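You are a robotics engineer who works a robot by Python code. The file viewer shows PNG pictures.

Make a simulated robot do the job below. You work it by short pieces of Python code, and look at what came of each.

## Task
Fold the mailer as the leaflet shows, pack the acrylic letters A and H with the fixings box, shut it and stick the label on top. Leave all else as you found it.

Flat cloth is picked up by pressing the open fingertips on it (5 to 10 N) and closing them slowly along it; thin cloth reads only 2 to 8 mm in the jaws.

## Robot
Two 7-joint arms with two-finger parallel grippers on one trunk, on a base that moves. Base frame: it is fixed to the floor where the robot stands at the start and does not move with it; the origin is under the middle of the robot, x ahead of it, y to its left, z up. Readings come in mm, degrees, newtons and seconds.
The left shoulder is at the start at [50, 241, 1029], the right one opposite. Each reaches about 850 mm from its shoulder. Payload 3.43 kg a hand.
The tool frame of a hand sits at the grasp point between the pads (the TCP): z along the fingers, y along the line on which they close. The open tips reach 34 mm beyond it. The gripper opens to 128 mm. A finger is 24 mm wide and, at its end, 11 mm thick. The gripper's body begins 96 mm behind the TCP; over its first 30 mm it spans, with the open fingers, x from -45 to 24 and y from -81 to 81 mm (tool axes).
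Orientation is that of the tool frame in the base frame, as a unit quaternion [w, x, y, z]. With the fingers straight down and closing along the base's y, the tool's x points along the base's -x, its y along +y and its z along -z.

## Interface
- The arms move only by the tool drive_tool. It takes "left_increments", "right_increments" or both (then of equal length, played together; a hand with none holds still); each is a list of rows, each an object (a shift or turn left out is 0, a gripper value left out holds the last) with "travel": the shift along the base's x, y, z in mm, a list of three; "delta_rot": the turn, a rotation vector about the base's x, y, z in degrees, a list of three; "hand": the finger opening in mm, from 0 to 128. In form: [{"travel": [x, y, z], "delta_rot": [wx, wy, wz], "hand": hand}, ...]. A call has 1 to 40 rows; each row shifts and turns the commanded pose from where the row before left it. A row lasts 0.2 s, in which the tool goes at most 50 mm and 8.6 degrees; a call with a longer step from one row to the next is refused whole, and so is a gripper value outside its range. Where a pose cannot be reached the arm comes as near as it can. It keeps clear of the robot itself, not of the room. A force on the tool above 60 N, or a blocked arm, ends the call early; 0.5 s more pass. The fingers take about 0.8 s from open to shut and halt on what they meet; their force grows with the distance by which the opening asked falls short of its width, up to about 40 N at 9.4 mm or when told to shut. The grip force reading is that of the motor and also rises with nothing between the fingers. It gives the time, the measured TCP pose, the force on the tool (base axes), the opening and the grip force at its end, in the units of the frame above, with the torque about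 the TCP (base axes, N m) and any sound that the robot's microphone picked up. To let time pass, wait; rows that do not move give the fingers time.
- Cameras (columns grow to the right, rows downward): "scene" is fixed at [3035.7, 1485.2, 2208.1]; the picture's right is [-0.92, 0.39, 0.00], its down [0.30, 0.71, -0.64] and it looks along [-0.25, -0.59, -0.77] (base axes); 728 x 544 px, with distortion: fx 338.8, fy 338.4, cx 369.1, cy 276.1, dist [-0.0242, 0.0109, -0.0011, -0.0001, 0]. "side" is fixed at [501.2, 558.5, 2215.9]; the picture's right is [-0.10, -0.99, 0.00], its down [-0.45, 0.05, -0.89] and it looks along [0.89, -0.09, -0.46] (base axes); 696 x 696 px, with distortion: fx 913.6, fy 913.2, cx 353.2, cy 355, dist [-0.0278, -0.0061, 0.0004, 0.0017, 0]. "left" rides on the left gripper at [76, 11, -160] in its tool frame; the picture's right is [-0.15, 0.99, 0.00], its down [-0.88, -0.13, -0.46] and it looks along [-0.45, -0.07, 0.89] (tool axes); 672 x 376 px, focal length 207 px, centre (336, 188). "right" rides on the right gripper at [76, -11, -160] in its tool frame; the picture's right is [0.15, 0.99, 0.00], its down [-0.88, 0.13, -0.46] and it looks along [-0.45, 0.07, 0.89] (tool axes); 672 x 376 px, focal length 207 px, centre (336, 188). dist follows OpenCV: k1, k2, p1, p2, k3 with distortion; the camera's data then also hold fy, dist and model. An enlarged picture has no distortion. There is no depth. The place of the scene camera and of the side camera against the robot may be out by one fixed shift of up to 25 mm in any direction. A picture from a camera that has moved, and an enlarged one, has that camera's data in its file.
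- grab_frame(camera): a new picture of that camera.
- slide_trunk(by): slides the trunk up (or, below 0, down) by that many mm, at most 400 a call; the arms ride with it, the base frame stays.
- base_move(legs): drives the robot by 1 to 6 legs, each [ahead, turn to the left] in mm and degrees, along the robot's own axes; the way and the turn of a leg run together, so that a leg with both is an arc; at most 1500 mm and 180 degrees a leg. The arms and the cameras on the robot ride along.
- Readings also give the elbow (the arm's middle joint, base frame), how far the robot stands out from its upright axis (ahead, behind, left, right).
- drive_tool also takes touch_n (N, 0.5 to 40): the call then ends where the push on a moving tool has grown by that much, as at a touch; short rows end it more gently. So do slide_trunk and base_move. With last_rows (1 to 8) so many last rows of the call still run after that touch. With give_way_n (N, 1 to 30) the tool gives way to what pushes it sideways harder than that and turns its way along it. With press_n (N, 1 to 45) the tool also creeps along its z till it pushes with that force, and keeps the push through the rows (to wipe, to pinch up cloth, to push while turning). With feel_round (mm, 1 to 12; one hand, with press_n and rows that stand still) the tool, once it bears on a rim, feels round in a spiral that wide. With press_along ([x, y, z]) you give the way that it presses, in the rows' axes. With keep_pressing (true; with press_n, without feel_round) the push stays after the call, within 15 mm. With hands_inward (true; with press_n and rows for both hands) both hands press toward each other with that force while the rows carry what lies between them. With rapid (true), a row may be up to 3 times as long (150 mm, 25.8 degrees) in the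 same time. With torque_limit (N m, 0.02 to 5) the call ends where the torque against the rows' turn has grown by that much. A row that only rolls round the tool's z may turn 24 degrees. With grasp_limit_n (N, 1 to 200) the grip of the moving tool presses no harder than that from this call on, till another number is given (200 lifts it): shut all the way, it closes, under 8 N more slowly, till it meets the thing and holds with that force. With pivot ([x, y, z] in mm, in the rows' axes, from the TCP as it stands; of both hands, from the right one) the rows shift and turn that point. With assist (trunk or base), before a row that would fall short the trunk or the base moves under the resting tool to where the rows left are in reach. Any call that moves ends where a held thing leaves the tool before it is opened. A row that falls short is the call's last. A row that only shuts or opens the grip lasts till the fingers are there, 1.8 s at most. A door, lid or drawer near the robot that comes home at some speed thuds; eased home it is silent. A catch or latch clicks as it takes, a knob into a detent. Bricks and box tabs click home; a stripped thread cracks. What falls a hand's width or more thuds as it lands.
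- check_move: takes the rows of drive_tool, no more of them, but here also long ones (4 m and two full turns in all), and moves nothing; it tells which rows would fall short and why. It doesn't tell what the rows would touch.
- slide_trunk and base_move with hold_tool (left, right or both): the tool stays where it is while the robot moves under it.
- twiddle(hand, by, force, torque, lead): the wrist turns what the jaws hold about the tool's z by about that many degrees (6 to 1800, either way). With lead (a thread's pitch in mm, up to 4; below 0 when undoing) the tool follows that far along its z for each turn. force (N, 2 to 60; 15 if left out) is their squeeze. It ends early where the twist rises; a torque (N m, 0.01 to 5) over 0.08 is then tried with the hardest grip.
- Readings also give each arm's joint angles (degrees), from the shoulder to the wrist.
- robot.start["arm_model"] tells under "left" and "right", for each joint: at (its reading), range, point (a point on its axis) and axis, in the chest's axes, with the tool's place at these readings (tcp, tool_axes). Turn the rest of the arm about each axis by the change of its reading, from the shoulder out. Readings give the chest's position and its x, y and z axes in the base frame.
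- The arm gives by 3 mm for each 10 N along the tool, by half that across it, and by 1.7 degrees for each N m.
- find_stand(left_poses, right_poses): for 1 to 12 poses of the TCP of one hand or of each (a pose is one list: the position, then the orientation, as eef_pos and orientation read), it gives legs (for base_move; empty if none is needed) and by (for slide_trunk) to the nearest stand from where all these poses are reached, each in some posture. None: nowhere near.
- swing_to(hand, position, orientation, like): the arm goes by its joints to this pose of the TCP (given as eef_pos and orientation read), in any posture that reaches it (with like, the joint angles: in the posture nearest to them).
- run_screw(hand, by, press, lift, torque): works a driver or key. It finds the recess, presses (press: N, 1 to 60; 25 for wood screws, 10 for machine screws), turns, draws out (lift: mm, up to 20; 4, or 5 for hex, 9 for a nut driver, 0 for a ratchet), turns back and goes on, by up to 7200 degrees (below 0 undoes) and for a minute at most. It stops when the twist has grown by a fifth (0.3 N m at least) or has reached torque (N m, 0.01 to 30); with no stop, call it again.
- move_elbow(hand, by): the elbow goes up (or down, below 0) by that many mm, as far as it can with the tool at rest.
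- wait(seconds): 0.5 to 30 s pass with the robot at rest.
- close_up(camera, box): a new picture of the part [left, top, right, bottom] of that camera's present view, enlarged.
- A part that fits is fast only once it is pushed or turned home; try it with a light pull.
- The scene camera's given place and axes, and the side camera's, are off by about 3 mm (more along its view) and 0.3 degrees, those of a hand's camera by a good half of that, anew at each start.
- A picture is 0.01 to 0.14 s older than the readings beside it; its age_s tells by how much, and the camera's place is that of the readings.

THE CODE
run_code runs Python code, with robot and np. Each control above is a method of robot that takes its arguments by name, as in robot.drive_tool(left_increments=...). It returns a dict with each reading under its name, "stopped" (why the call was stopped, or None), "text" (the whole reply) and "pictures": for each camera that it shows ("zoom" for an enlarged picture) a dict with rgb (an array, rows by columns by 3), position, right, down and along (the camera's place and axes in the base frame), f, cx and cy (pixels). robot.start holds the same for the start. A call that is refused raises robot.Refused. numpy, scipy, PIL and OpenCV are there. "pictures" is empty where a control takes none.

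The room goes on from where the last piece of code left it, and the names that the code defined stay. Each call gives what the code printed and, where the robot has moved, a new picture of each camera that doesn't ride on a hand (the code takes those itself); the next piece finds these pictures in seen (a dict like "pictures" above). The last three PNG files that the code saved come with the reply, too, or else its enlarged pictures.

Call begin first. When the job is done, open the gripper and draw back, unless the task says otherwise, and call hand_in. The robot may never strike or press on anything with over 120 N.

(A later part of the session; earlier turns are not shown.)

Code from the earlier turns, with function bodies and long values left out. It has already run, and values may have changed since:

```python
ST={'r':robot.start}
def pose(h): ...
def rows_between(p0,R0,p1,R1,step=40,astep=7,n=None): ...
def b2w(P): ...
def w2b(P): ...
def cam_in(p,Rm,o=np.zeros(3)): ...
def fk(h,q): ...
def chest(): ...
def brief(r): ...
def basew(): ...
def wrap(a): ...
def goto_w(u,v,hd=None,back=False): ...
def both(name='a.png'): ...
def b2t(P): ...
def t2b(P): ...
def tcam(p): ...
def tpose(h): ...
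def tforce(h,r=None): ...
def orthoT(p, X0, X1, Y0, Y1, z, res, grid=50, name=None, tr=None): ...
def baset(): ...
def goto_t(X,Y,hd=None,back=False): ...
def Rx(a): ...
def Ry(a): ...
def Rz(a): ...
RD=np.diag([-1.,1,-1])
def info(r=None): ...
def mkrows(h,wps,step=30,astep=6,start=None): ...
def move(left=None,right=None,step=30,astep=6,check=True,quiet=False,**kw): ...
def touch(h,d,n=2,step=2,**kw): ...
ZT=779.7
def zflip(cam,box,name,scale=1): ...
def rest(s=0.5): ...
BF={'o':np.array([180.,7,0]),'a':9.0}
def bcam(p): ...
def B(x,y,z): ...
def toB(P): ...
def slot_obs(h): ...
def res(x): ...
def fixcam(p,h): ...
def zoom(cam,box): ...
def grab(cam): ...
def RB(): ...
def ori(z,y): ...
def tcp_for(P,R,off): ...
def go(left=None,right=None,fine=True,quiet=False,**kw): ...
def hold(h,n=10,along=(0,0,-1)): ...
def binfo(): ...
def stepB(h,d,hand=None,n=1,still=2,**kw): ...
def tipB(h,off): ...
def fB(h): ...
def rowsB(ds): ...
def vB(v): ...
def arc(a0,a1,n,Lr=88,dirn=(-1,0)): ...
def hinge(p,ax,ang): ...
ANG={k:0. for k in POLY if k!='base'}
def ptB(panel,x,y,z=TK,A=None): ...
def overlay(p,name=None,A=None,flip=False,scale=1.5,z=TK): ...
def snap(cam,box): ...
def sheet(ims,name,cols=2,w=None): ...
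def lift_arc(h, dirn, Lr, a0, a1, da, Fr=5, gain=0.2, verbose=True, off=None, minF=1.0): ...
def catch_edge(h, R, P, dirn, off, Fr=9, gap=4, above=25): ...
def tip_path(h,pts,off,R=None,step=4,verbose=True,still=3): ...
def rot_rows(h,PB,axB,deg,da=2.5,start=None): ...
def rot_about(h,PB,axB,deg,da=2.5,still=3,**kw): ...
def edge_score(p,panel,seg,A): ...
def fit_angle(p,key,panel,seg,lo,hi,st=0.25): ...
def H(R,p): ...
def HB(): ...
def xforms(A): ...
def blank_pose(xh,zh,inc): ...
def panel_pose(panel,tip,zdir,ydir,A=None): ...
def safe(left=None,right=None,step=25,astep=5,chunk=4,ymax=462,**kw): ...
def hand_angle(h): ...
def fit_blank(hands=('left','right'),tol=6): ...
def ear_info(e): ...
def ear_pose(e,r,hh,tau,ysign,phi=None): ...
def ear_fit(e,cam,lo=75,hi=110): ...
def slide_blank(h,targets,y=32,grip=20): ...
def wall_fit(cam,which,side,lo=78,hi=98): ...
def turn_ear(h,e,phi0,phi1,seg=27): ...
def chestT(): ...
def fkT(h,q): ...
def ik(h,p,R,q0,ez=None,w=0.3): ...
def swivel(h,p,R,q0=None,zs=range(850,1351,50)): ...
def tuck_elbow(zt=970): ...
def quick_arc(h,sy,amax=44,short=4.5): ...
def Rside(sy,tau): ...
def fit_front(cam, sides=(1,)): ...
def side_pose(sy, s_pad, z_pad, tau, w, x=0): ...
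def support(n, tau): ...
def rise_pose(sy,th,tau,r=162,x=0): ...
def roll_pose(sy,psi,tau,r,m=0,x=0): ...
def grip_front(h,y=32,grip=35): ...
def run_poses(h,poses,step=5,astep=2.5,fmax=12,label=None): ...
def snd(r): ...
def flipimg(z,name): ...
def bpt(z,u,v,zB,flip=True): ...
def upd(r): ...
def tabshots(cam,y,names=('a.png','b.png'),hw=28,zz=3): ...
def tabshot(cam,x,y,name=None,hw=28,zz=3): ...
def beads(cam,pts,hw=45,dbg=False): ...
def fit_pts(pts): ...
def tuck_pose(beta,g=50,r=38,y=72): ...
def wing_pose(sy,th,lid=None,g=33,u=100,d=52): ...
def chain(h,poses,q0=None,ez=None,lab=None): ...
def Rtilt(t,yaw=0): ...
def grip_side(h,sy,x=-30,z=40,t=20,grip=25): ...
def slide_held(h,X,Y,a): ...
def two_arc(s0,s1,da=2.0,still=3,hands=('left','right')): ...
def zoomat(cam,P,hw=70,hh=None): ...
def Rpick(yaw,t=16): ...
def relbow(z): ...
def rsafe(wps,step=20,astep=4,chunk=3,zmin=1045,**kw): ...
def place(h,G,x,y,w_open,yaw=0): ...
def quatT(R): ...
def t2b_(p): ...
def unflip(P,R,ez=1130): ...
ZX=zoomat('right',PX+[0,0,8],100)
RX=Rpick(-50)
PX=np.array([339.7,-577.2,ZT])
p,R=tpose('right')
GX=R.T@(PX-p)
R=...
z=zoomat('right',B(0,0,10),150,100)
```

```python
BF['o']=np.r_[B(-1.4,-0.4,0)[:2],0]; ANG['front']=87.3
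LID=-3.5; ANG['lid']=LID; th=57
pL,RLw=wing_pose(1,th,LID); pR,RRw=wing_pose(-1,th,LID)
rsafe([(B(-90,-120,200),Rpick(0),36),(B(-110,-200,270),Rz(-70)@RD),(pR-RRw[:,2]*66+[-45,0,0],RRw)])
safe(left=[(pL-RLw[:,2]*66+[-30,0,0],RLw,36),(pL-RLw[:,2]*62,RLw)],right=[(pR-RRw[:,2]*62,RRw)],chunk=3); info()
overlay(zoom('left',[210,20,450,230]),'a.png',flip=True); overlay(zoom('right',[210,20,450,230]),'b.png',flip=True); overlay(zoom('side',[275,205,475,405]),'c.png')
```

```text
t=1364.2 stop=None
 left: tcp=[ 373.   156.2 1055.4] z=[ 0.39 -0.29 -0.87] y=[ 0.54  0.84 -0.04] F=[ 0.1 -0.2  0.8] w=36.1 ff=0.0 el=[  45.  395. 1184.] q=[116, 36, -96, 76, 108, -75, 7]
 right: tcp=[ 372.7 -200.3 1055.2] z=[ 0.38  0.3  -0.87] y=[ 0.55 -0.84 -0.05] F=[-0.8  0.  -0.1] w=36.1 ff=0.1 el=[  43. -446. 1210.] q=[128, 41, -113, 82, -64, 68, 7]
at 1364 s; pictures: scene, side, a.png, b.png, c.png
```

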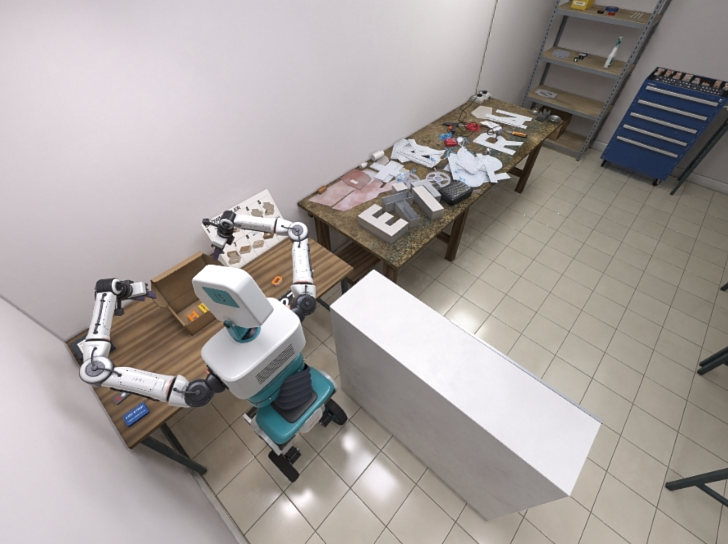

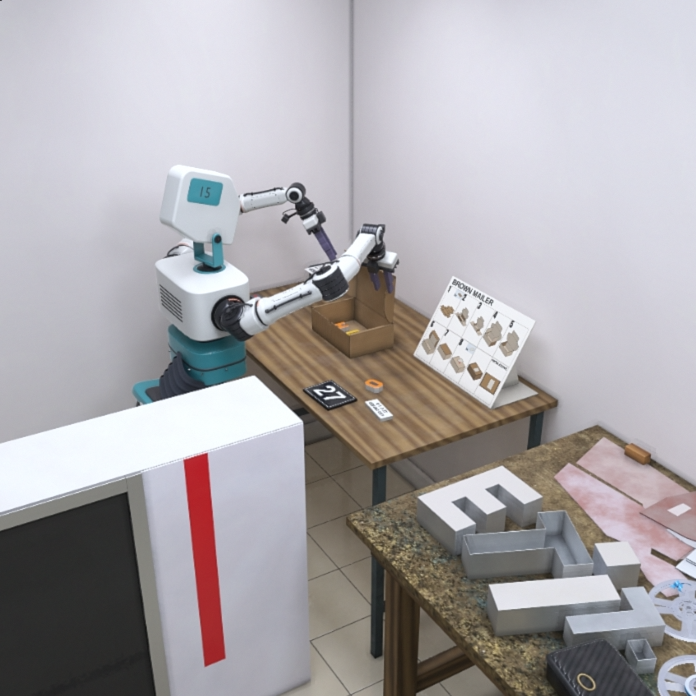

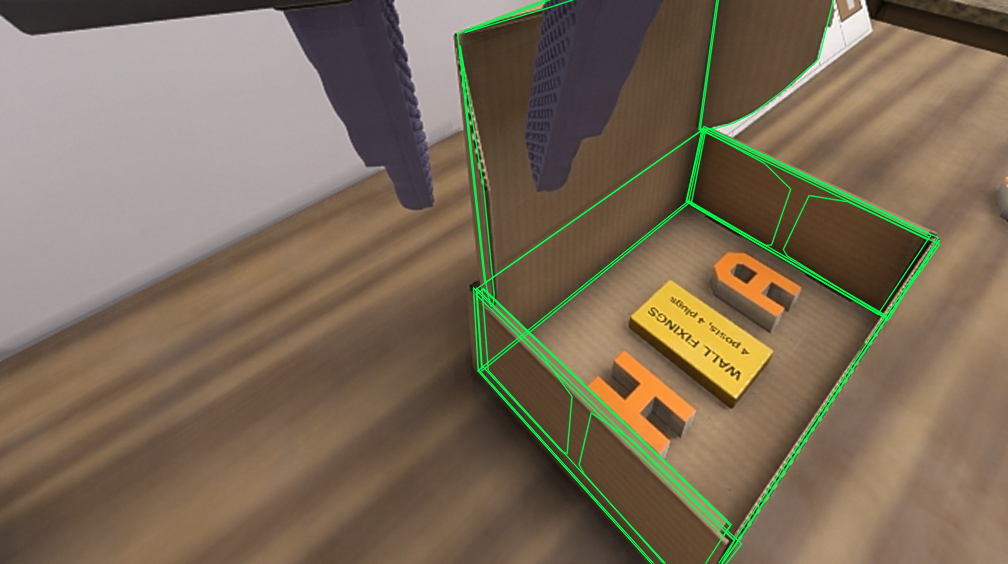

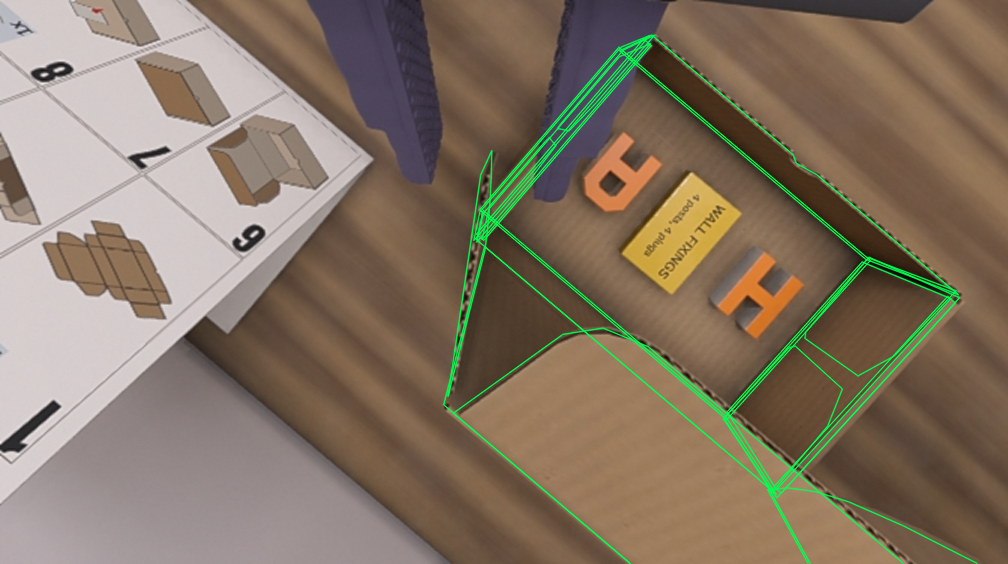

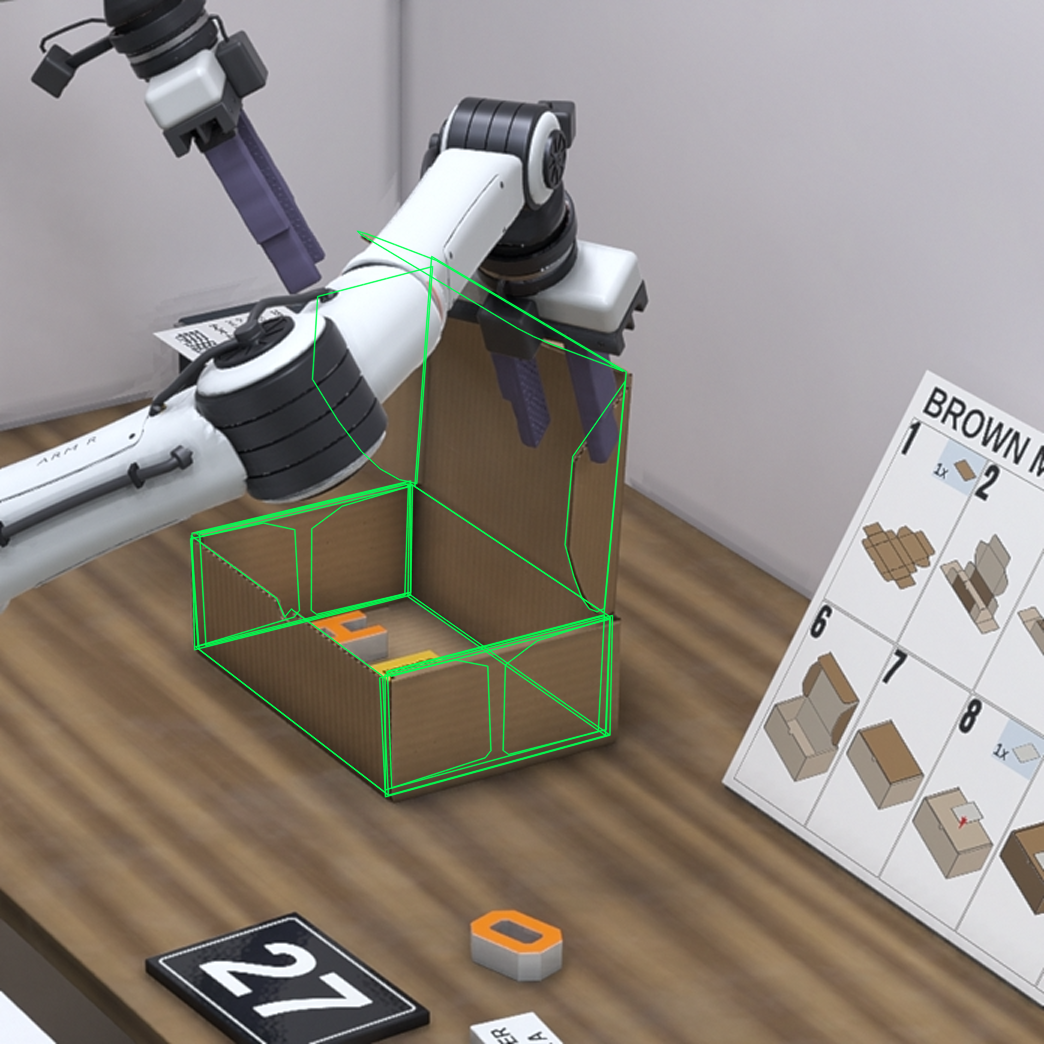

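```python
go(left=[(pL,RLw)],right=[(pR,RRw)],step=8,quiet=True); binfo()
r=upd(robot.drive_tool(left_increments=[{'travel':[0,0,0],'hand':0}]+[{'travel':[0,0,0]}]*7,right_increments=[{'travel':[0,0,0],'hand':0}]+[{'travel':[0,0,0]}]*7,grasp_limit_n=35)); binfo()
S=(57,LID)
for s1 in [(76,LID),(95,LID),(95,7),(95,17)]:
    ok=two_arc(S,s1,da=1.5); S=s1
    if not ok: break
ANG['wL']=ANG['wR']=S[0]; ANG['lid']=S[1]
overlay(grab('left'),'a.png',flip=True); overlay(grab('right'),'b.png',flip=True); overlay(zoom('side',[255,205,455,405]),'c.png')
```

```text
B left tcp [ 39.6 160.  221.8] tip [ 53.  149.9 192.2] F [ 0.7  0.5 -0.9] w 36.1
  B right tcp [  39.  -161.1  221.9] tip [  52.1 -150.9  192.2] F [-0.1 -0.3  0.8] w 36.1
  B left tcp [ 39.4 159.8 222. ] tip [ 52.8 149.9 192.3] F [ 0.5 -1.   0. ] w 1.9
  B right tcp [  38.8 -160.9  221.9] tip [  52.1 -150.9  192.2] F [1.2 1.8 2.3] w 2.2
[76.  -3.5] | l err [ 0.4 -0.2 -0.6] F [-0.5 -0.6  2.3] M [ 0.03 -0.14 -0.12] | r err [1.2 0.2 0.3] F [ 0.7  1.1 -0.3] M [-0.02  0.08  0.08] el [  66.  357. 1194.] 
[95.  -3.5] | l err [-0.2  0.2 -0.5] F [ 0.1 -2.8  1.6] M [ 0.02 -0.07 -0.2 ] | r err [ 1.4  0.6 -1.2] F [ 0.1  1.3 -1.4] M [0.15 0.02 0.17] el [  77.  307. 1206.] 
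[95.  7.] | l err [1.  0.7 0.8] F [ 0.1 -1.6  1.3] M [ 0.03  0.03 -0.13] | r err [ 0.6 -0.8 -1.5] F [ 0.6  0.4 -0.1] M [0.04 0.03 0.13] el [  60.  337. 1216.] 
[95. 17.] | l err [ 0.6 -1.4 -0.2] F [1.8 0.9 0. ] M [ 0.06 -0.06 -0.09] | r err [ 0.1 -0.8  0.1] F [-0.4 -0.9  0.8] M [-0.06  0.14  0.04] el [  55.  349. 1216.]
at 1382 s; pictures: scene, side, a.png, b.png, c.png
```

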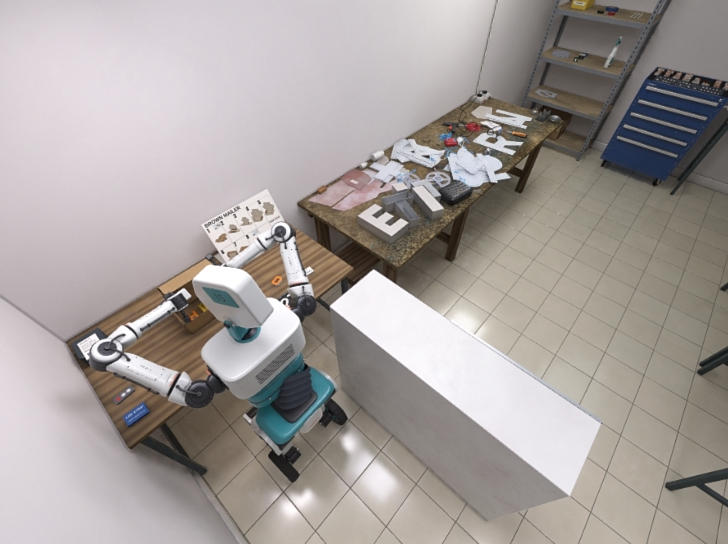

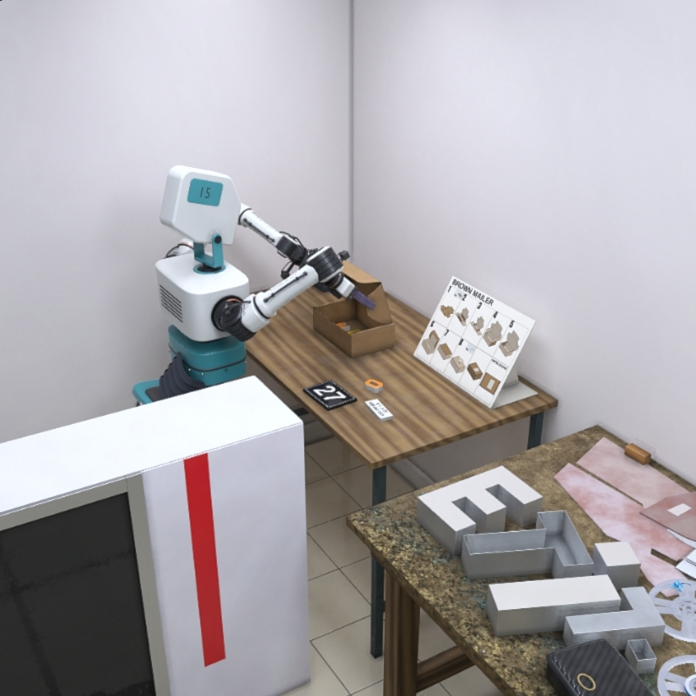

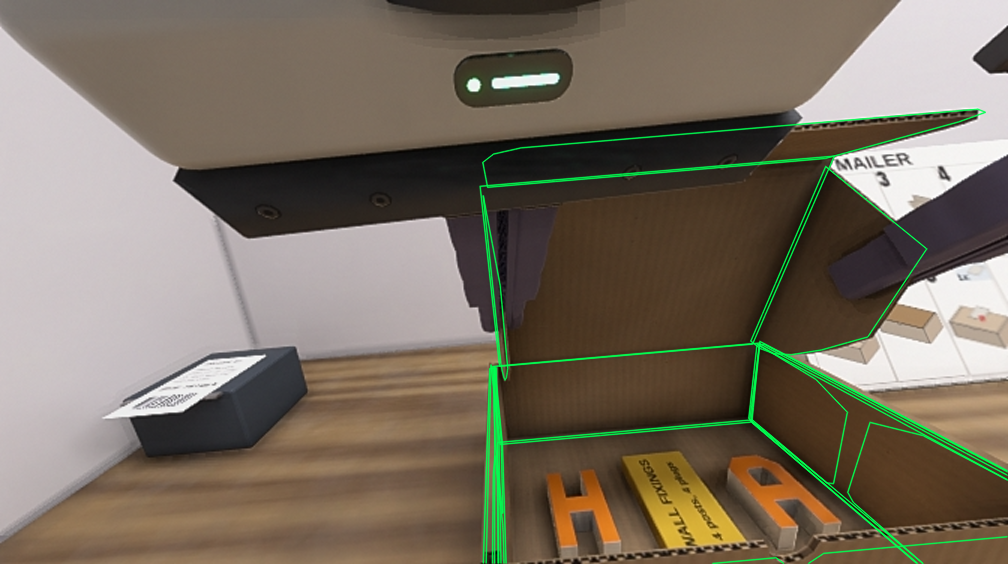

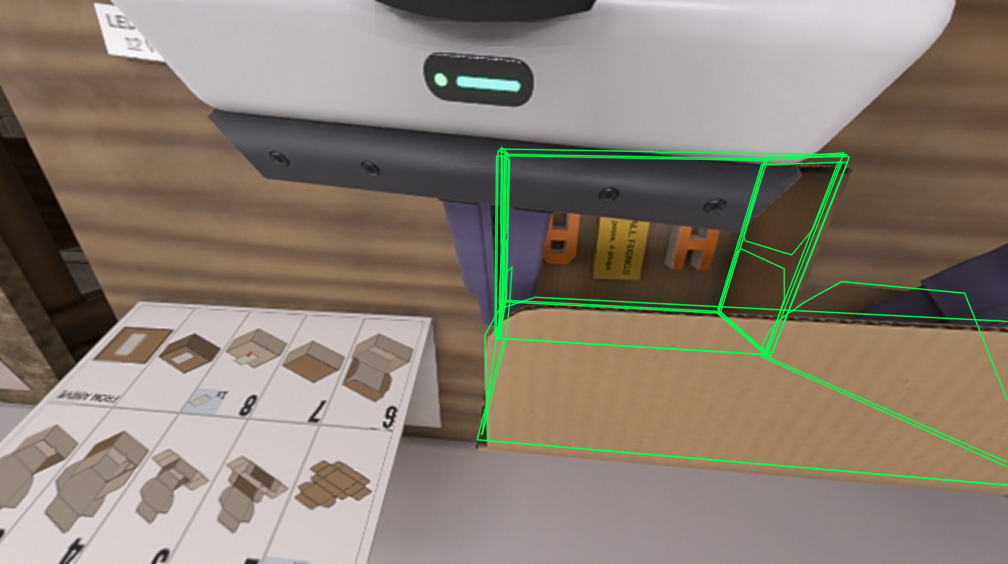

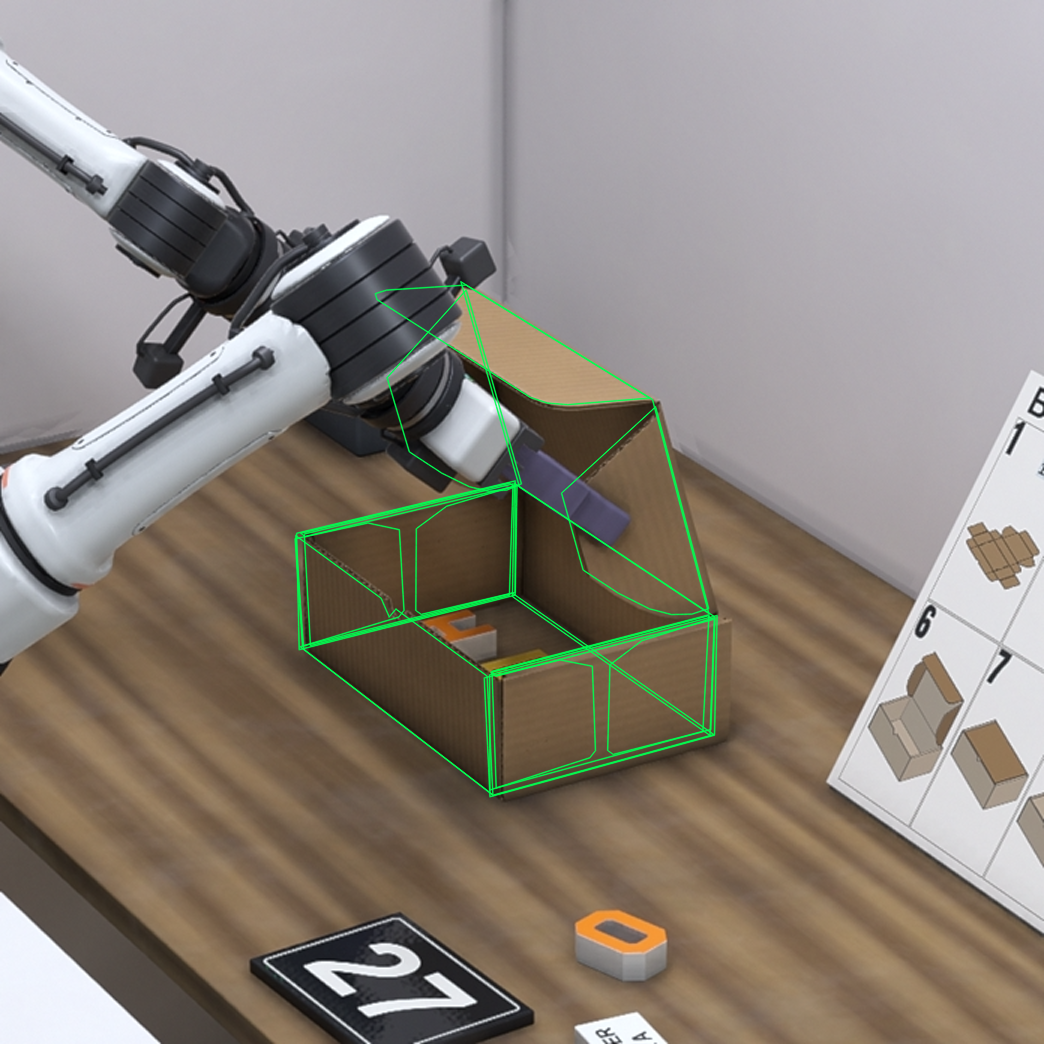

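```python
for s1 in [(95,24),(95,31),(94,38),(93,44)]:
    ok=two_arc(S,s1,da=1.2); S=s1
    if not ok: break
ANG['wL']=ANG['wR']=S[0]; ANG['lid']=S[1]; info()
flipimg(zoom('left',[150,20,400,200]),'a.png'); overlay(grab('left'),'b.png',flip=True); overlay(zoom('side',[255,225,435,405]),'c.png')
```

```text
[95. 24.] | l err [1.4 0.5 0.7] F [ 1.9 -1.9  1.5] M [ 0.17 -0.2  -0.11] | r err [ 1.6 -1.  -0.3] F [-0.8  2.7  1. ] M [-0.04  0.24  0.2 ] el [  57.  348. 1212.] 
[95. 31.] | l err [ 0.7  0.  -0.5] F [ 0.1 -0.4  0.7] M [ 0.14  0.12 -0.11] | r err [ 0.8 -0.5 -0.7] F [0.3 0.3 0.5] M [-0.05  0.03  0.15] el [  68.  344. 1194.] 
[94. 38.] | l err [-0.7  1.  -1.3] F [ 2.3 -2.6  1.1] M [ 0.21 -0.04 -0.07] | r err [ 1.6  0.2 -0.6] F [-0.1  1.6 -0.1] M [-0.03  0.1   0.19] el [  78.  336. 1176.] 
[93. 44.] | l err [ 0.7  0.6 -0.5] F [ 1.4 -2.9  0.9] M [ 0.24 -0.06 -0.08] | r err [ 0.1 -0.4 -0.9] F [0.3 3.1 0. ] M [-0.14  0.21  0.17] el [  93.  333. 1149.] 
t=1389.7 stop=None
 left: tcp=[308.6  96.1 914.5] z=[ 0.97  0.03 -0.25] y=[-0.04  1.   -0.03] F=[ 1.4 -2.9  0.9] w=1.9 ff=40.6 el=[  93.  333. 1149.] q=[109, 22, -129, 127, 13, -89, 128]
 right: tcp=[ 309.  -142.5  914.1] z=[ 0.97 -0.01 -0.24] y=[-0.02 -1.   -0.03] F=[0.3 3.1 0. ] w=1.6 ff=36.9 el=[ 104. -348. 1190.] q=[118, 20, -140, 131, -164, 89, 139]
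at 1390 s; pictures: scene, side, a.png, b.png, c.png
```

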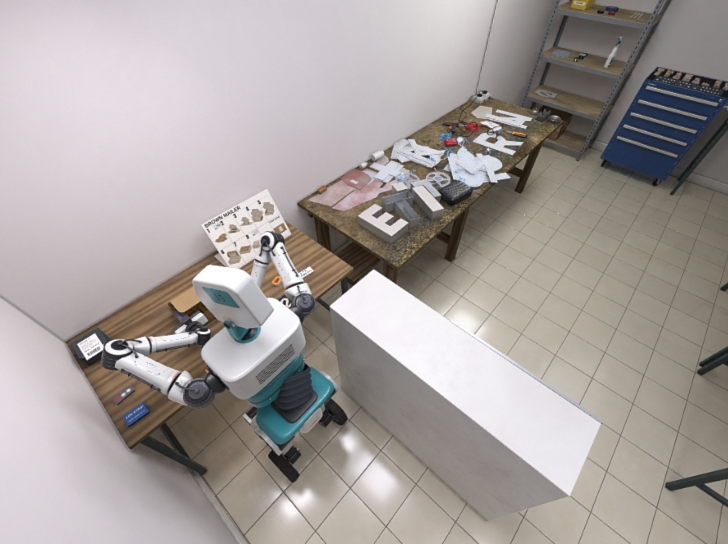

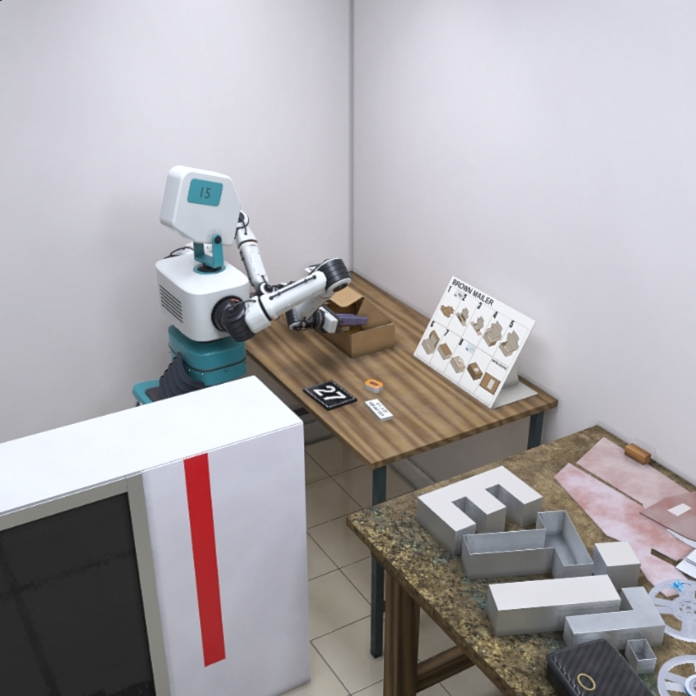

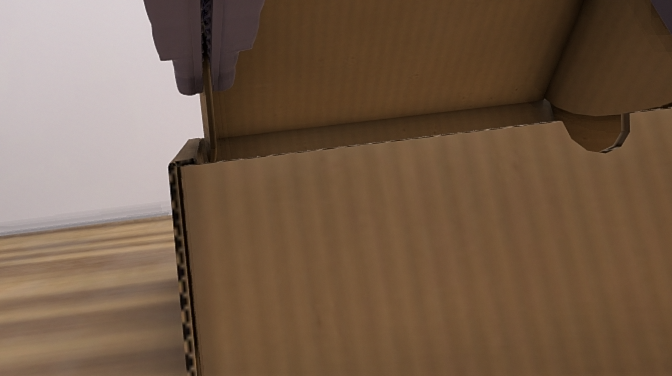

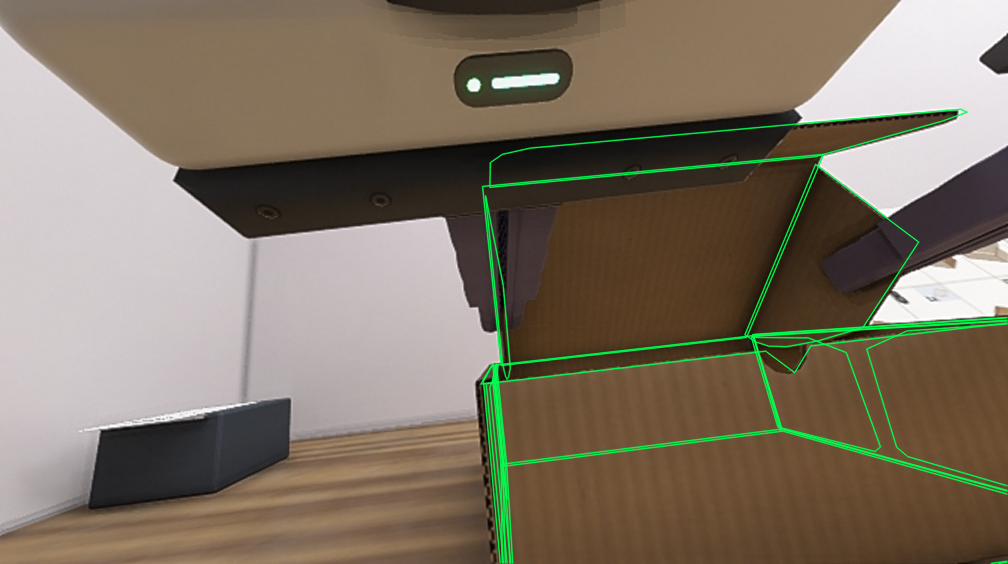

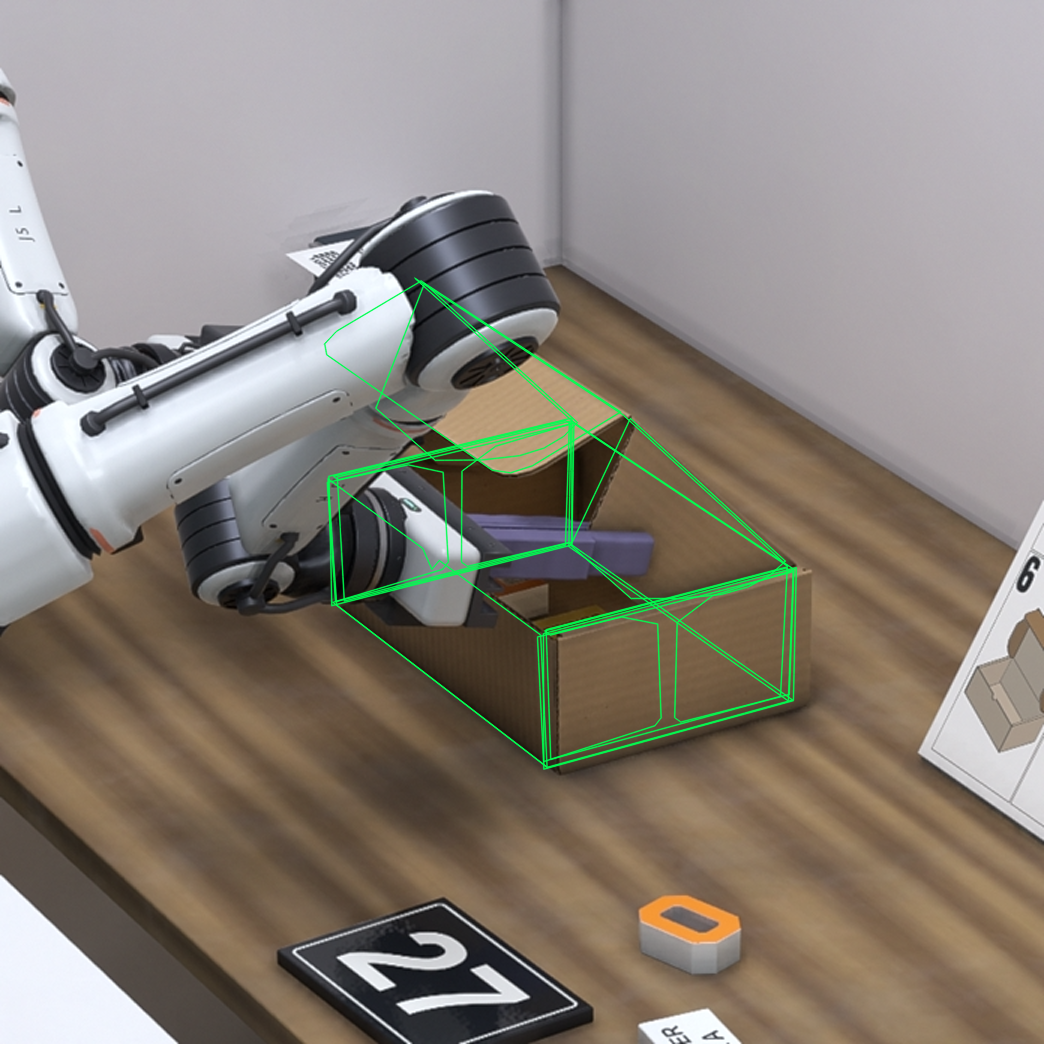

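```python
ok=two_arc(S,(91,44),da=1); S=(91,44)
stepB('right',[0,0,0],hand=26,still=6); binfo()
p,R=tpose('right'); p1=p-R[:,2]*54; p2=p1+RB()@[0,-55,8]
rsafe([(p1,R),(p2,R)],step=10); info()
overlay(grab('left'),'b.png',flip=True); overlay(zoom('side',[255,225,435,405]),'c.png')
```

```text
[91. 44.] | l err [0.9 0.8 1.2] F [-0.9 -3.3  0.5] M [ 0.2   0.06 -0.21] | r err [ 1.3 -0.1  0.1] F [-0.1  2.4 -0.5] M [-0.09  0.18  0.28] el [  89.  350. 1138.] 
  B left tcp [-49.8 123.2 135. ] tip [-16.9 123.6 126.5] F [ 0.1  0.4 -0.4] w 1.9
  B right tcp [ -48.8 -121.8  133.7] tip [ -15.8 -122.2  125.5] F [-0.   0.4  0.5] w 26.2
CHECK right hand would fall short: row 10, 11, 12 (row 10: joint 3, 4, 5 at its end (1 is at the shoulder); short by 7.0 mm and 0.0 degrees; the last pose is in reach with the trunk moved by 50.0 mm; with assist the robot looks for a place from which the rows are in reach)
Traceback (most recent call last):
  File "code148", line 4, in <module>
    rsafe([(p1,R),(p2,R)],step=10); info()
    ~~~~~^^^^^^^^^^^^^^^^^^^^^^^^^
  File "code134", line 8, in rsafe
    if not t.startswith('every'): print('CHECK',t); raise RuntimeError('reach')
                                                    ^^^^^^^^^^^^^^^^^^^^^^^^^^^
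RuntimeError: reach
at 1393 s; pictures: scene, side
```

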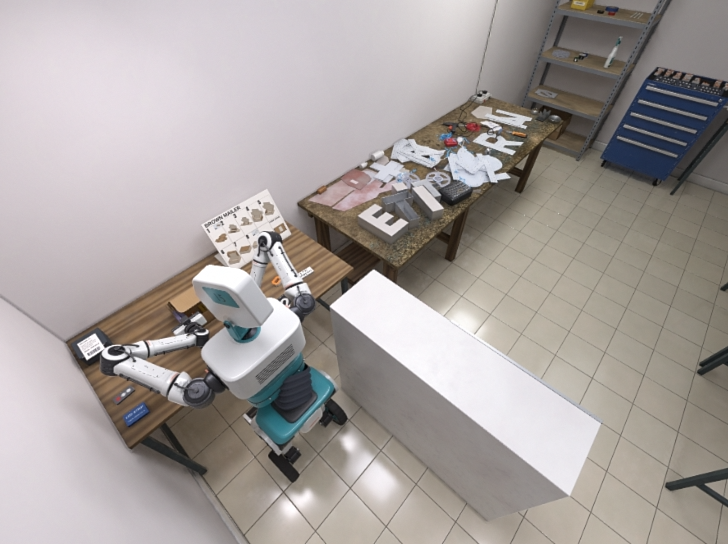

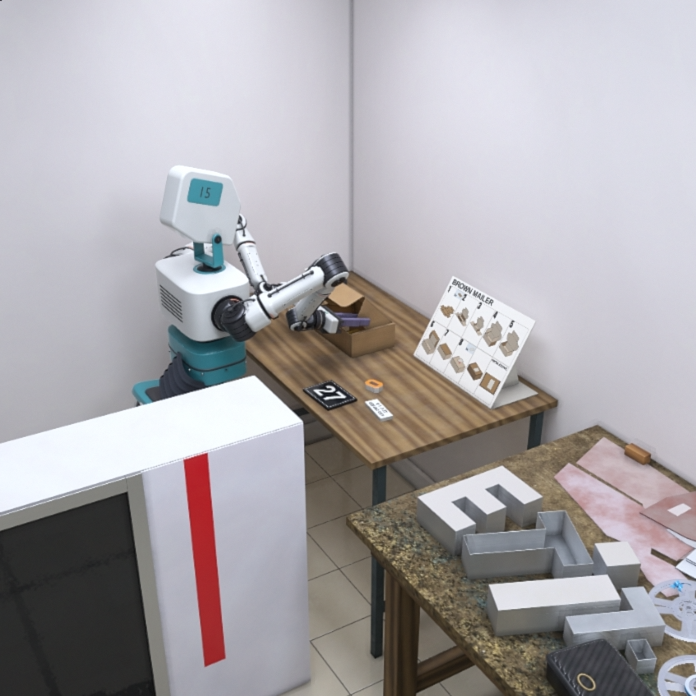

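```python
p,R=tpose('right'); tip=p+R[:,2]*34; R1_=RB()@Ry(14)@RB().T@R; print(R1_[:,2])
t1=tip-R[:,2]*56; t2=t1+RB()@[0,-55,5]
rsafe([(tcp_for(t1,R1_,[0,0,34]),R1_),(tcp_for(t2,R1_,[0,0,34]),R1_)],step=10,astep=2.5); binfo()
Rv=RB()@Rz(-90)@RD; Rm=RB()@Ry(-25)@Rz(-150)@RD
rsafe([(tcp_for(B(-80,-205,230),Rm,[0,0,34]),Rm),(tcp_for(B(-40,-170,255),Rv,[0,0,34]),Rv,100)]); info()
overlay(grab('left'),'b.png',flip=True); overlay(zoom('side',[255,225,435,405]),'c.png'); overlay(grab('right'),'a.png',flip=True)
```

```text
[ 0.88 -0.01 -0.47]
  B left tcp [-49.5 123.  135. ] tip [-16.6 123.3 126.6] F [ 0.7  0.1 -0.1] w 1.9
  B right tcp [-100.  -176.3  159.9] tip [ -70.  -176.6  143.9] F [0.2 0.6 0.2] w 26.2
t=1408.6 stop=None
 left: tcp=[309.4  99.7 914.7] z=[ 0.97  0.01 -0.25] y=[-0.02  1.   -0.01] F=[0.6 0.4 0.7] w=1.9 ff=39.9 el=[  86.  351. 1136.] q=[106, 26, -127, 127, 10, -88, 123]
 right: tcp=[ 318.3 -193.3 1071.2] z=[ 0.    0.01 -1.  ] y=[1. 0. 0.] F=[-0.2 -0.1 -0.1] w=100.2 ff=0.0 el=[  79. -357. 1232.] q=[125, 24, -108, 62, -60, 103, -52]
at 1409 s; pictures: scene, side, b.png, c.png, a.png
```

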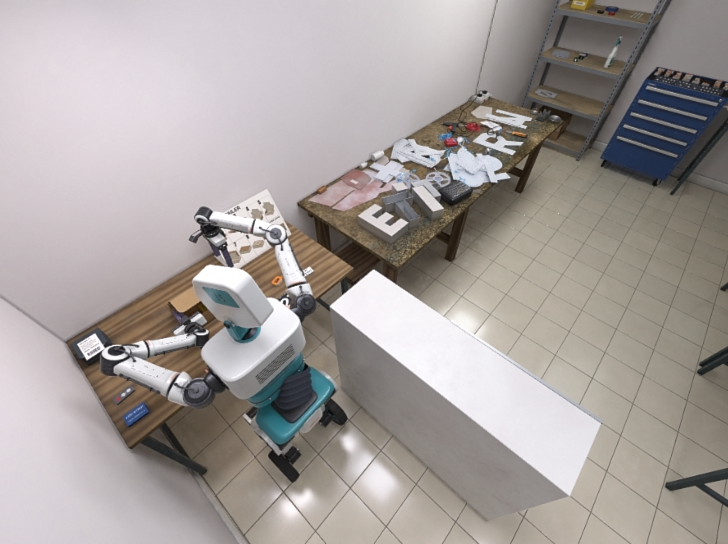

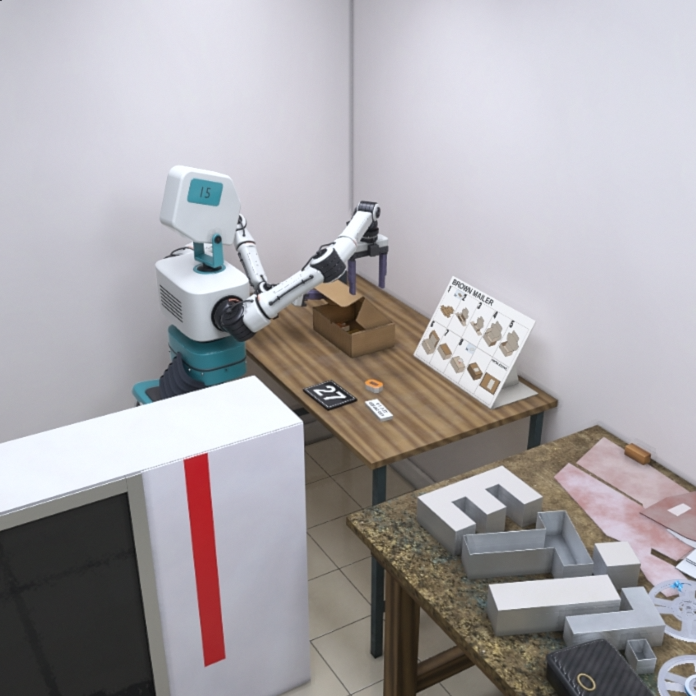

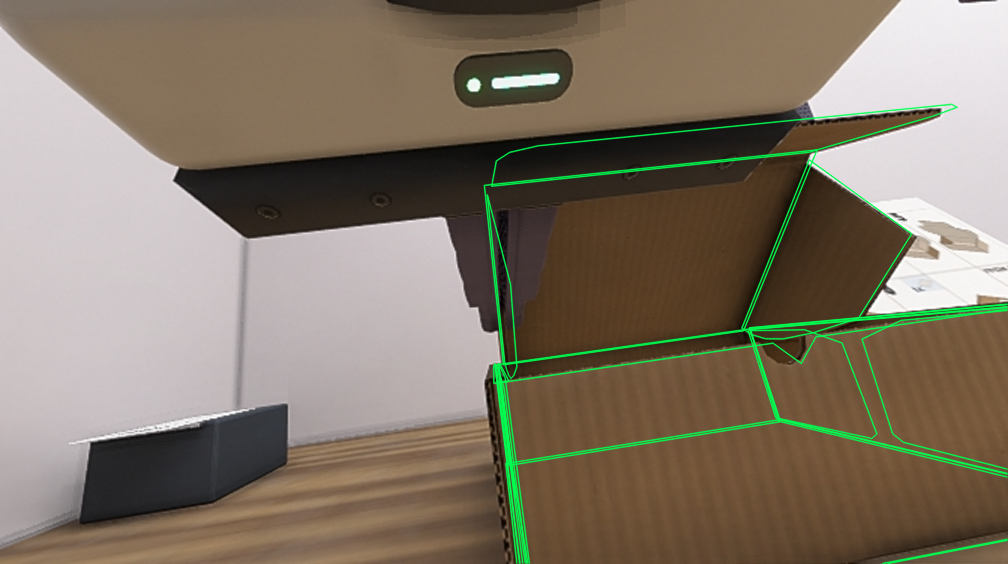

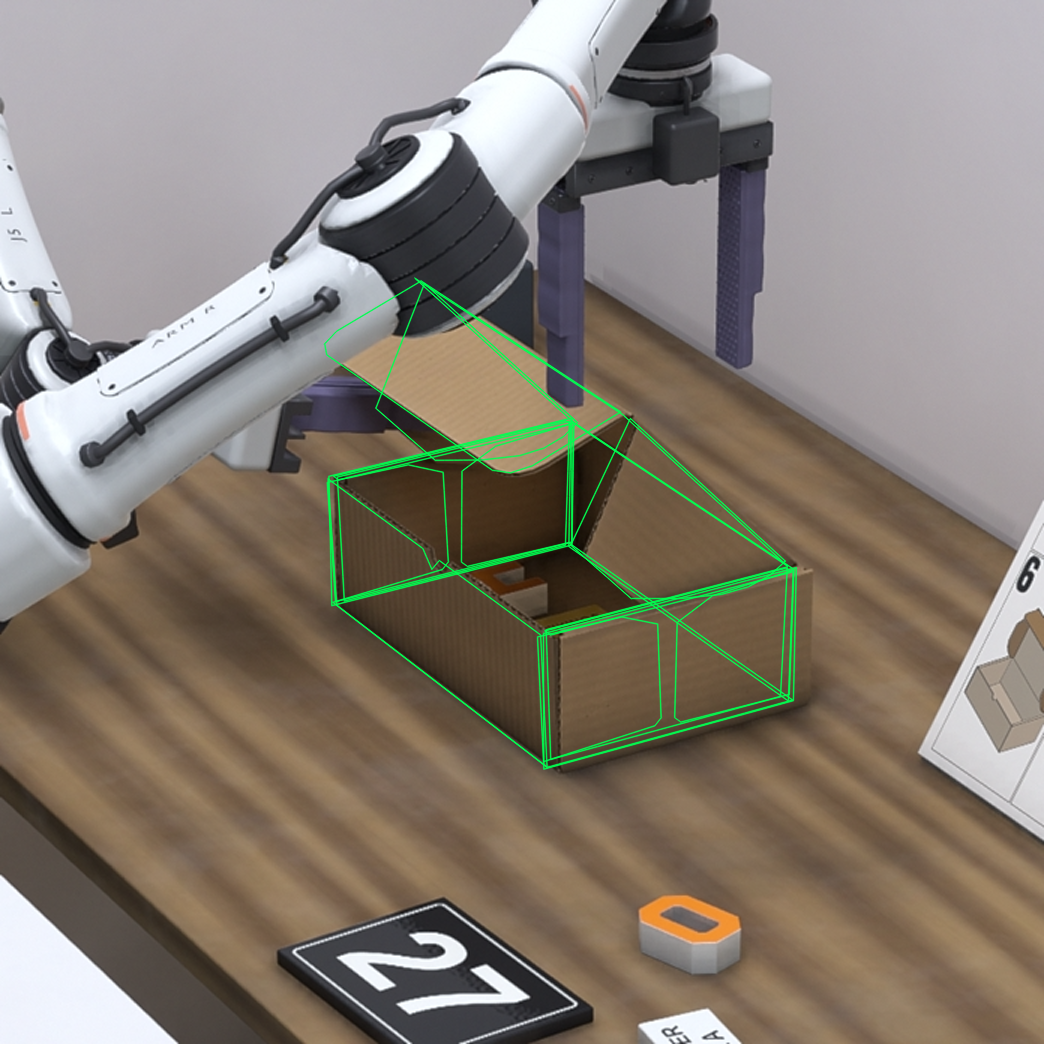

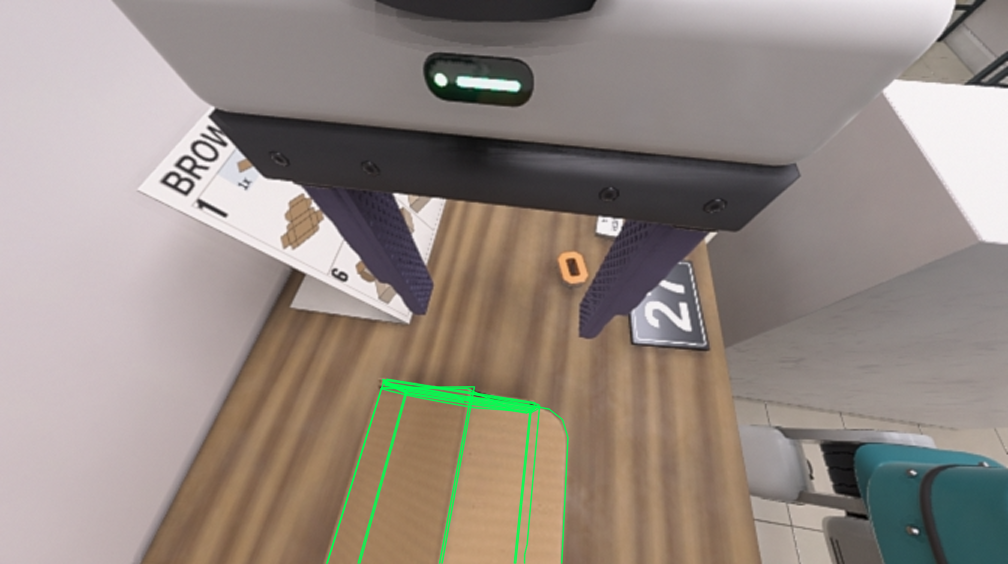

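```python
BF['o']=np.r_[B(4.5,0,0)[:2],0]; ANG.update(back=92,lid=41,wL=90,wR=89)
HH=np.array([83.4,89.35])
def corner_pose(dl,be,tau,r=55,y=-10):
    d,f,t_=np.radians([dl,180-dl+be,tau]); C=HH+170.5*np.array([-np.cos(d),np.sin(d)])
    l=np.array([np.cos(d),-np.sin(d)]); nl=np.array([np.sin(d),np.cos(d)]); t=np.array([np.cos(f),np.sin(f)]); nt=np.array([np.sin(f),-np.cos(f)])
    a=np.array([np.sin(t_),-np.cos(t_)]); c=np.array([np.cos(t_),np.sin(t_)])
    P1=C+r*t+1.4*nt; s=((P1-C-1.4*nl)@a)/(l@a); P2=C+s*l+1.4*nl; M=(P1+P2)/2
    R=RB()@Ry(-tau)@Rz(-90)@RD
    return tcp_for(B(M[0],y,M[1]),R,[0,0,34]),R,float((P2-P1)@c),dict(s=round(s),P1=P1.round(1),tip=(C+80.5*t).round(1),C=C.round(1))
CP=[(47,66,0),(47,78,0),(45,88,4),(42,97,9),(38,103,14),(33,105,18),(29,105,21),(25,104,24),(21,101,26)]
for c_ in CP:
    p,R,w,o=corner_pose(*c_); print(c_,toB(p).round(),round(w,1),o)
chain('right',[corner_pose(*c_)[:2] for c_ in CP[::2]],ez=1200)
p,R,w,o=corner_pose(*CP[0])
rsafe([(p+[0,0,45],R,w)]); go(right=[(p+[0,0,9],R)],step=8,quiet=True)
r=touch('right',[0,0,-13],n=1.5,step=1.2); print((tpose('right')[0]-p).round(1))
overlay(zoom('side',[255,225,435,405]),'c.png'); overlay(grab('right'),'a.png',flip=True)
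```

```text
(47, 66, 0) [-50. -10. 231.] 69.8 {'s': 24, 'P1': array([-85.3, 197.5]), 'tip': array([-109. ,  187.8]), 'C': array([-32.9, 214. ])}
(47, 78, 0) [-43. -10. 221.] 75.1 {'s': 38, 'P1': array([-80.7, 186.9]), 'tip': array([-101.9,  172.6]), 'C': array([-32.9, 214. ])}
(45, 88, 4) [-43. -10. 210.] 74.6 {'s': 46, 'P1': array([-78.3, 173.4]), 'tip': array([-96., 155.]), 'C': array([-37.2, 209.9])}
(42, 97, 9) [-46. -10. 198.] 72.3 {'s': 51, 'P1': array([-76. , 159.2]), 'tip': array([-89.5, 137.5]), 'C': array([-43.3, 203.4])}
(38, 103, 14) [-50. -10. 187.] 70.2 {'s': 54, 'P1': array([-75.5, 145.1]), 'tip': array([-85. , 121.4]), 'C': array([-51. , 194.3])}
(33, 105, 18) [-55. -10. 174.] 70.6 {'s': 57, 'P1': array([-77.9, 130.3]), 'tip': array([-84.5, 105.7]), 'C': array([-59.6, 182.2])}
(29, 105, 21) [-59. -10. 164.] 71.7 {'s': 59, 'P1': array([-80.4, 119. ]), 'tip': array([-85.2,  93.9]), 'C': array([-65.7, 172. ])}
(25, 104, 24) [-63. -10. 154.] 73.0 {'s': 60, 'P1': array([-83. , 107.7]), 'tip': array([-86.5,  82.4]), 'C': array([-71.1, 161.4])}
(21, 101, 26) [-67. -10. 144.] 76.1 {'s': 61, 'P1': array([-86.7,  96.5]), 'tip': array([-89.8,  71.2]), 'C': array([-75.8, 150.5])}
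   r 0 e 0.0 wrist [ 314.  -33. 1247.] el [ 117. -255. 1200.] q [ 116.    4. -102.   55.  -63.   97.  -38.]
   r 1 e 0.0 wrist [ 304.  -33. 1225.] el [ 117. -267. 1200.] q [ 116.    6. -105.   61.  -65.   91.  -36.]
   r 2 e 0.0 wrist [ 257.  -33. 1195.] el [ 115. -298. 1200.] q [ 117.   12. -105.   79.  -75.   81.  -24.]
   r 3 e 0.0 wrist [ 220.  -34. 1164.] el [ 113. -312. 1200.] q [ 117.   15. -107.   90.  -84.   76.  -14.]
   r 4 e 0.0 wrist [ 193.  -34. 1136.] el [ 112. -316. 1200.] q [ 117.   15. -109.   98.  -92.   72.   -5.]
   >> stopped in row 8 (right hand) : the force on the tool changed by as much as was asked; the commanded pose now lies on the row's line, as far along as the tool got
t=1417.2 stop=stopped in row 8 (right hand): the force on the tool changed by as much as was asked; the commanded pose now lies on the row's line, as far along as the tool got
 left: tcp=[309.3  99.7 914.6] z=[ 0.97  0.01 -0.25] y=[-0.02  1.   -0.01] F=[0.8 0.4 0.4] w=1.9 ff=39.9 el=[  86.  351. 1136.] q=[106, 26, -127, 127, 10, -88, 123]
 right: tcp=[ 314.4  -31.4 1013.7] z=[ 0.  0. -1.] y=[1.   0.01 0.  ] F=[ 0.3 -0.9  1.3] w=70.3 ff=0.3 el=[ 110. -252. 1210.] q=[118, 3, -107, 54, -59, 96, -40]
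[0.8 1.9 2.5]
at 1417 s; pictures: scene, side, c.png, a.png
```

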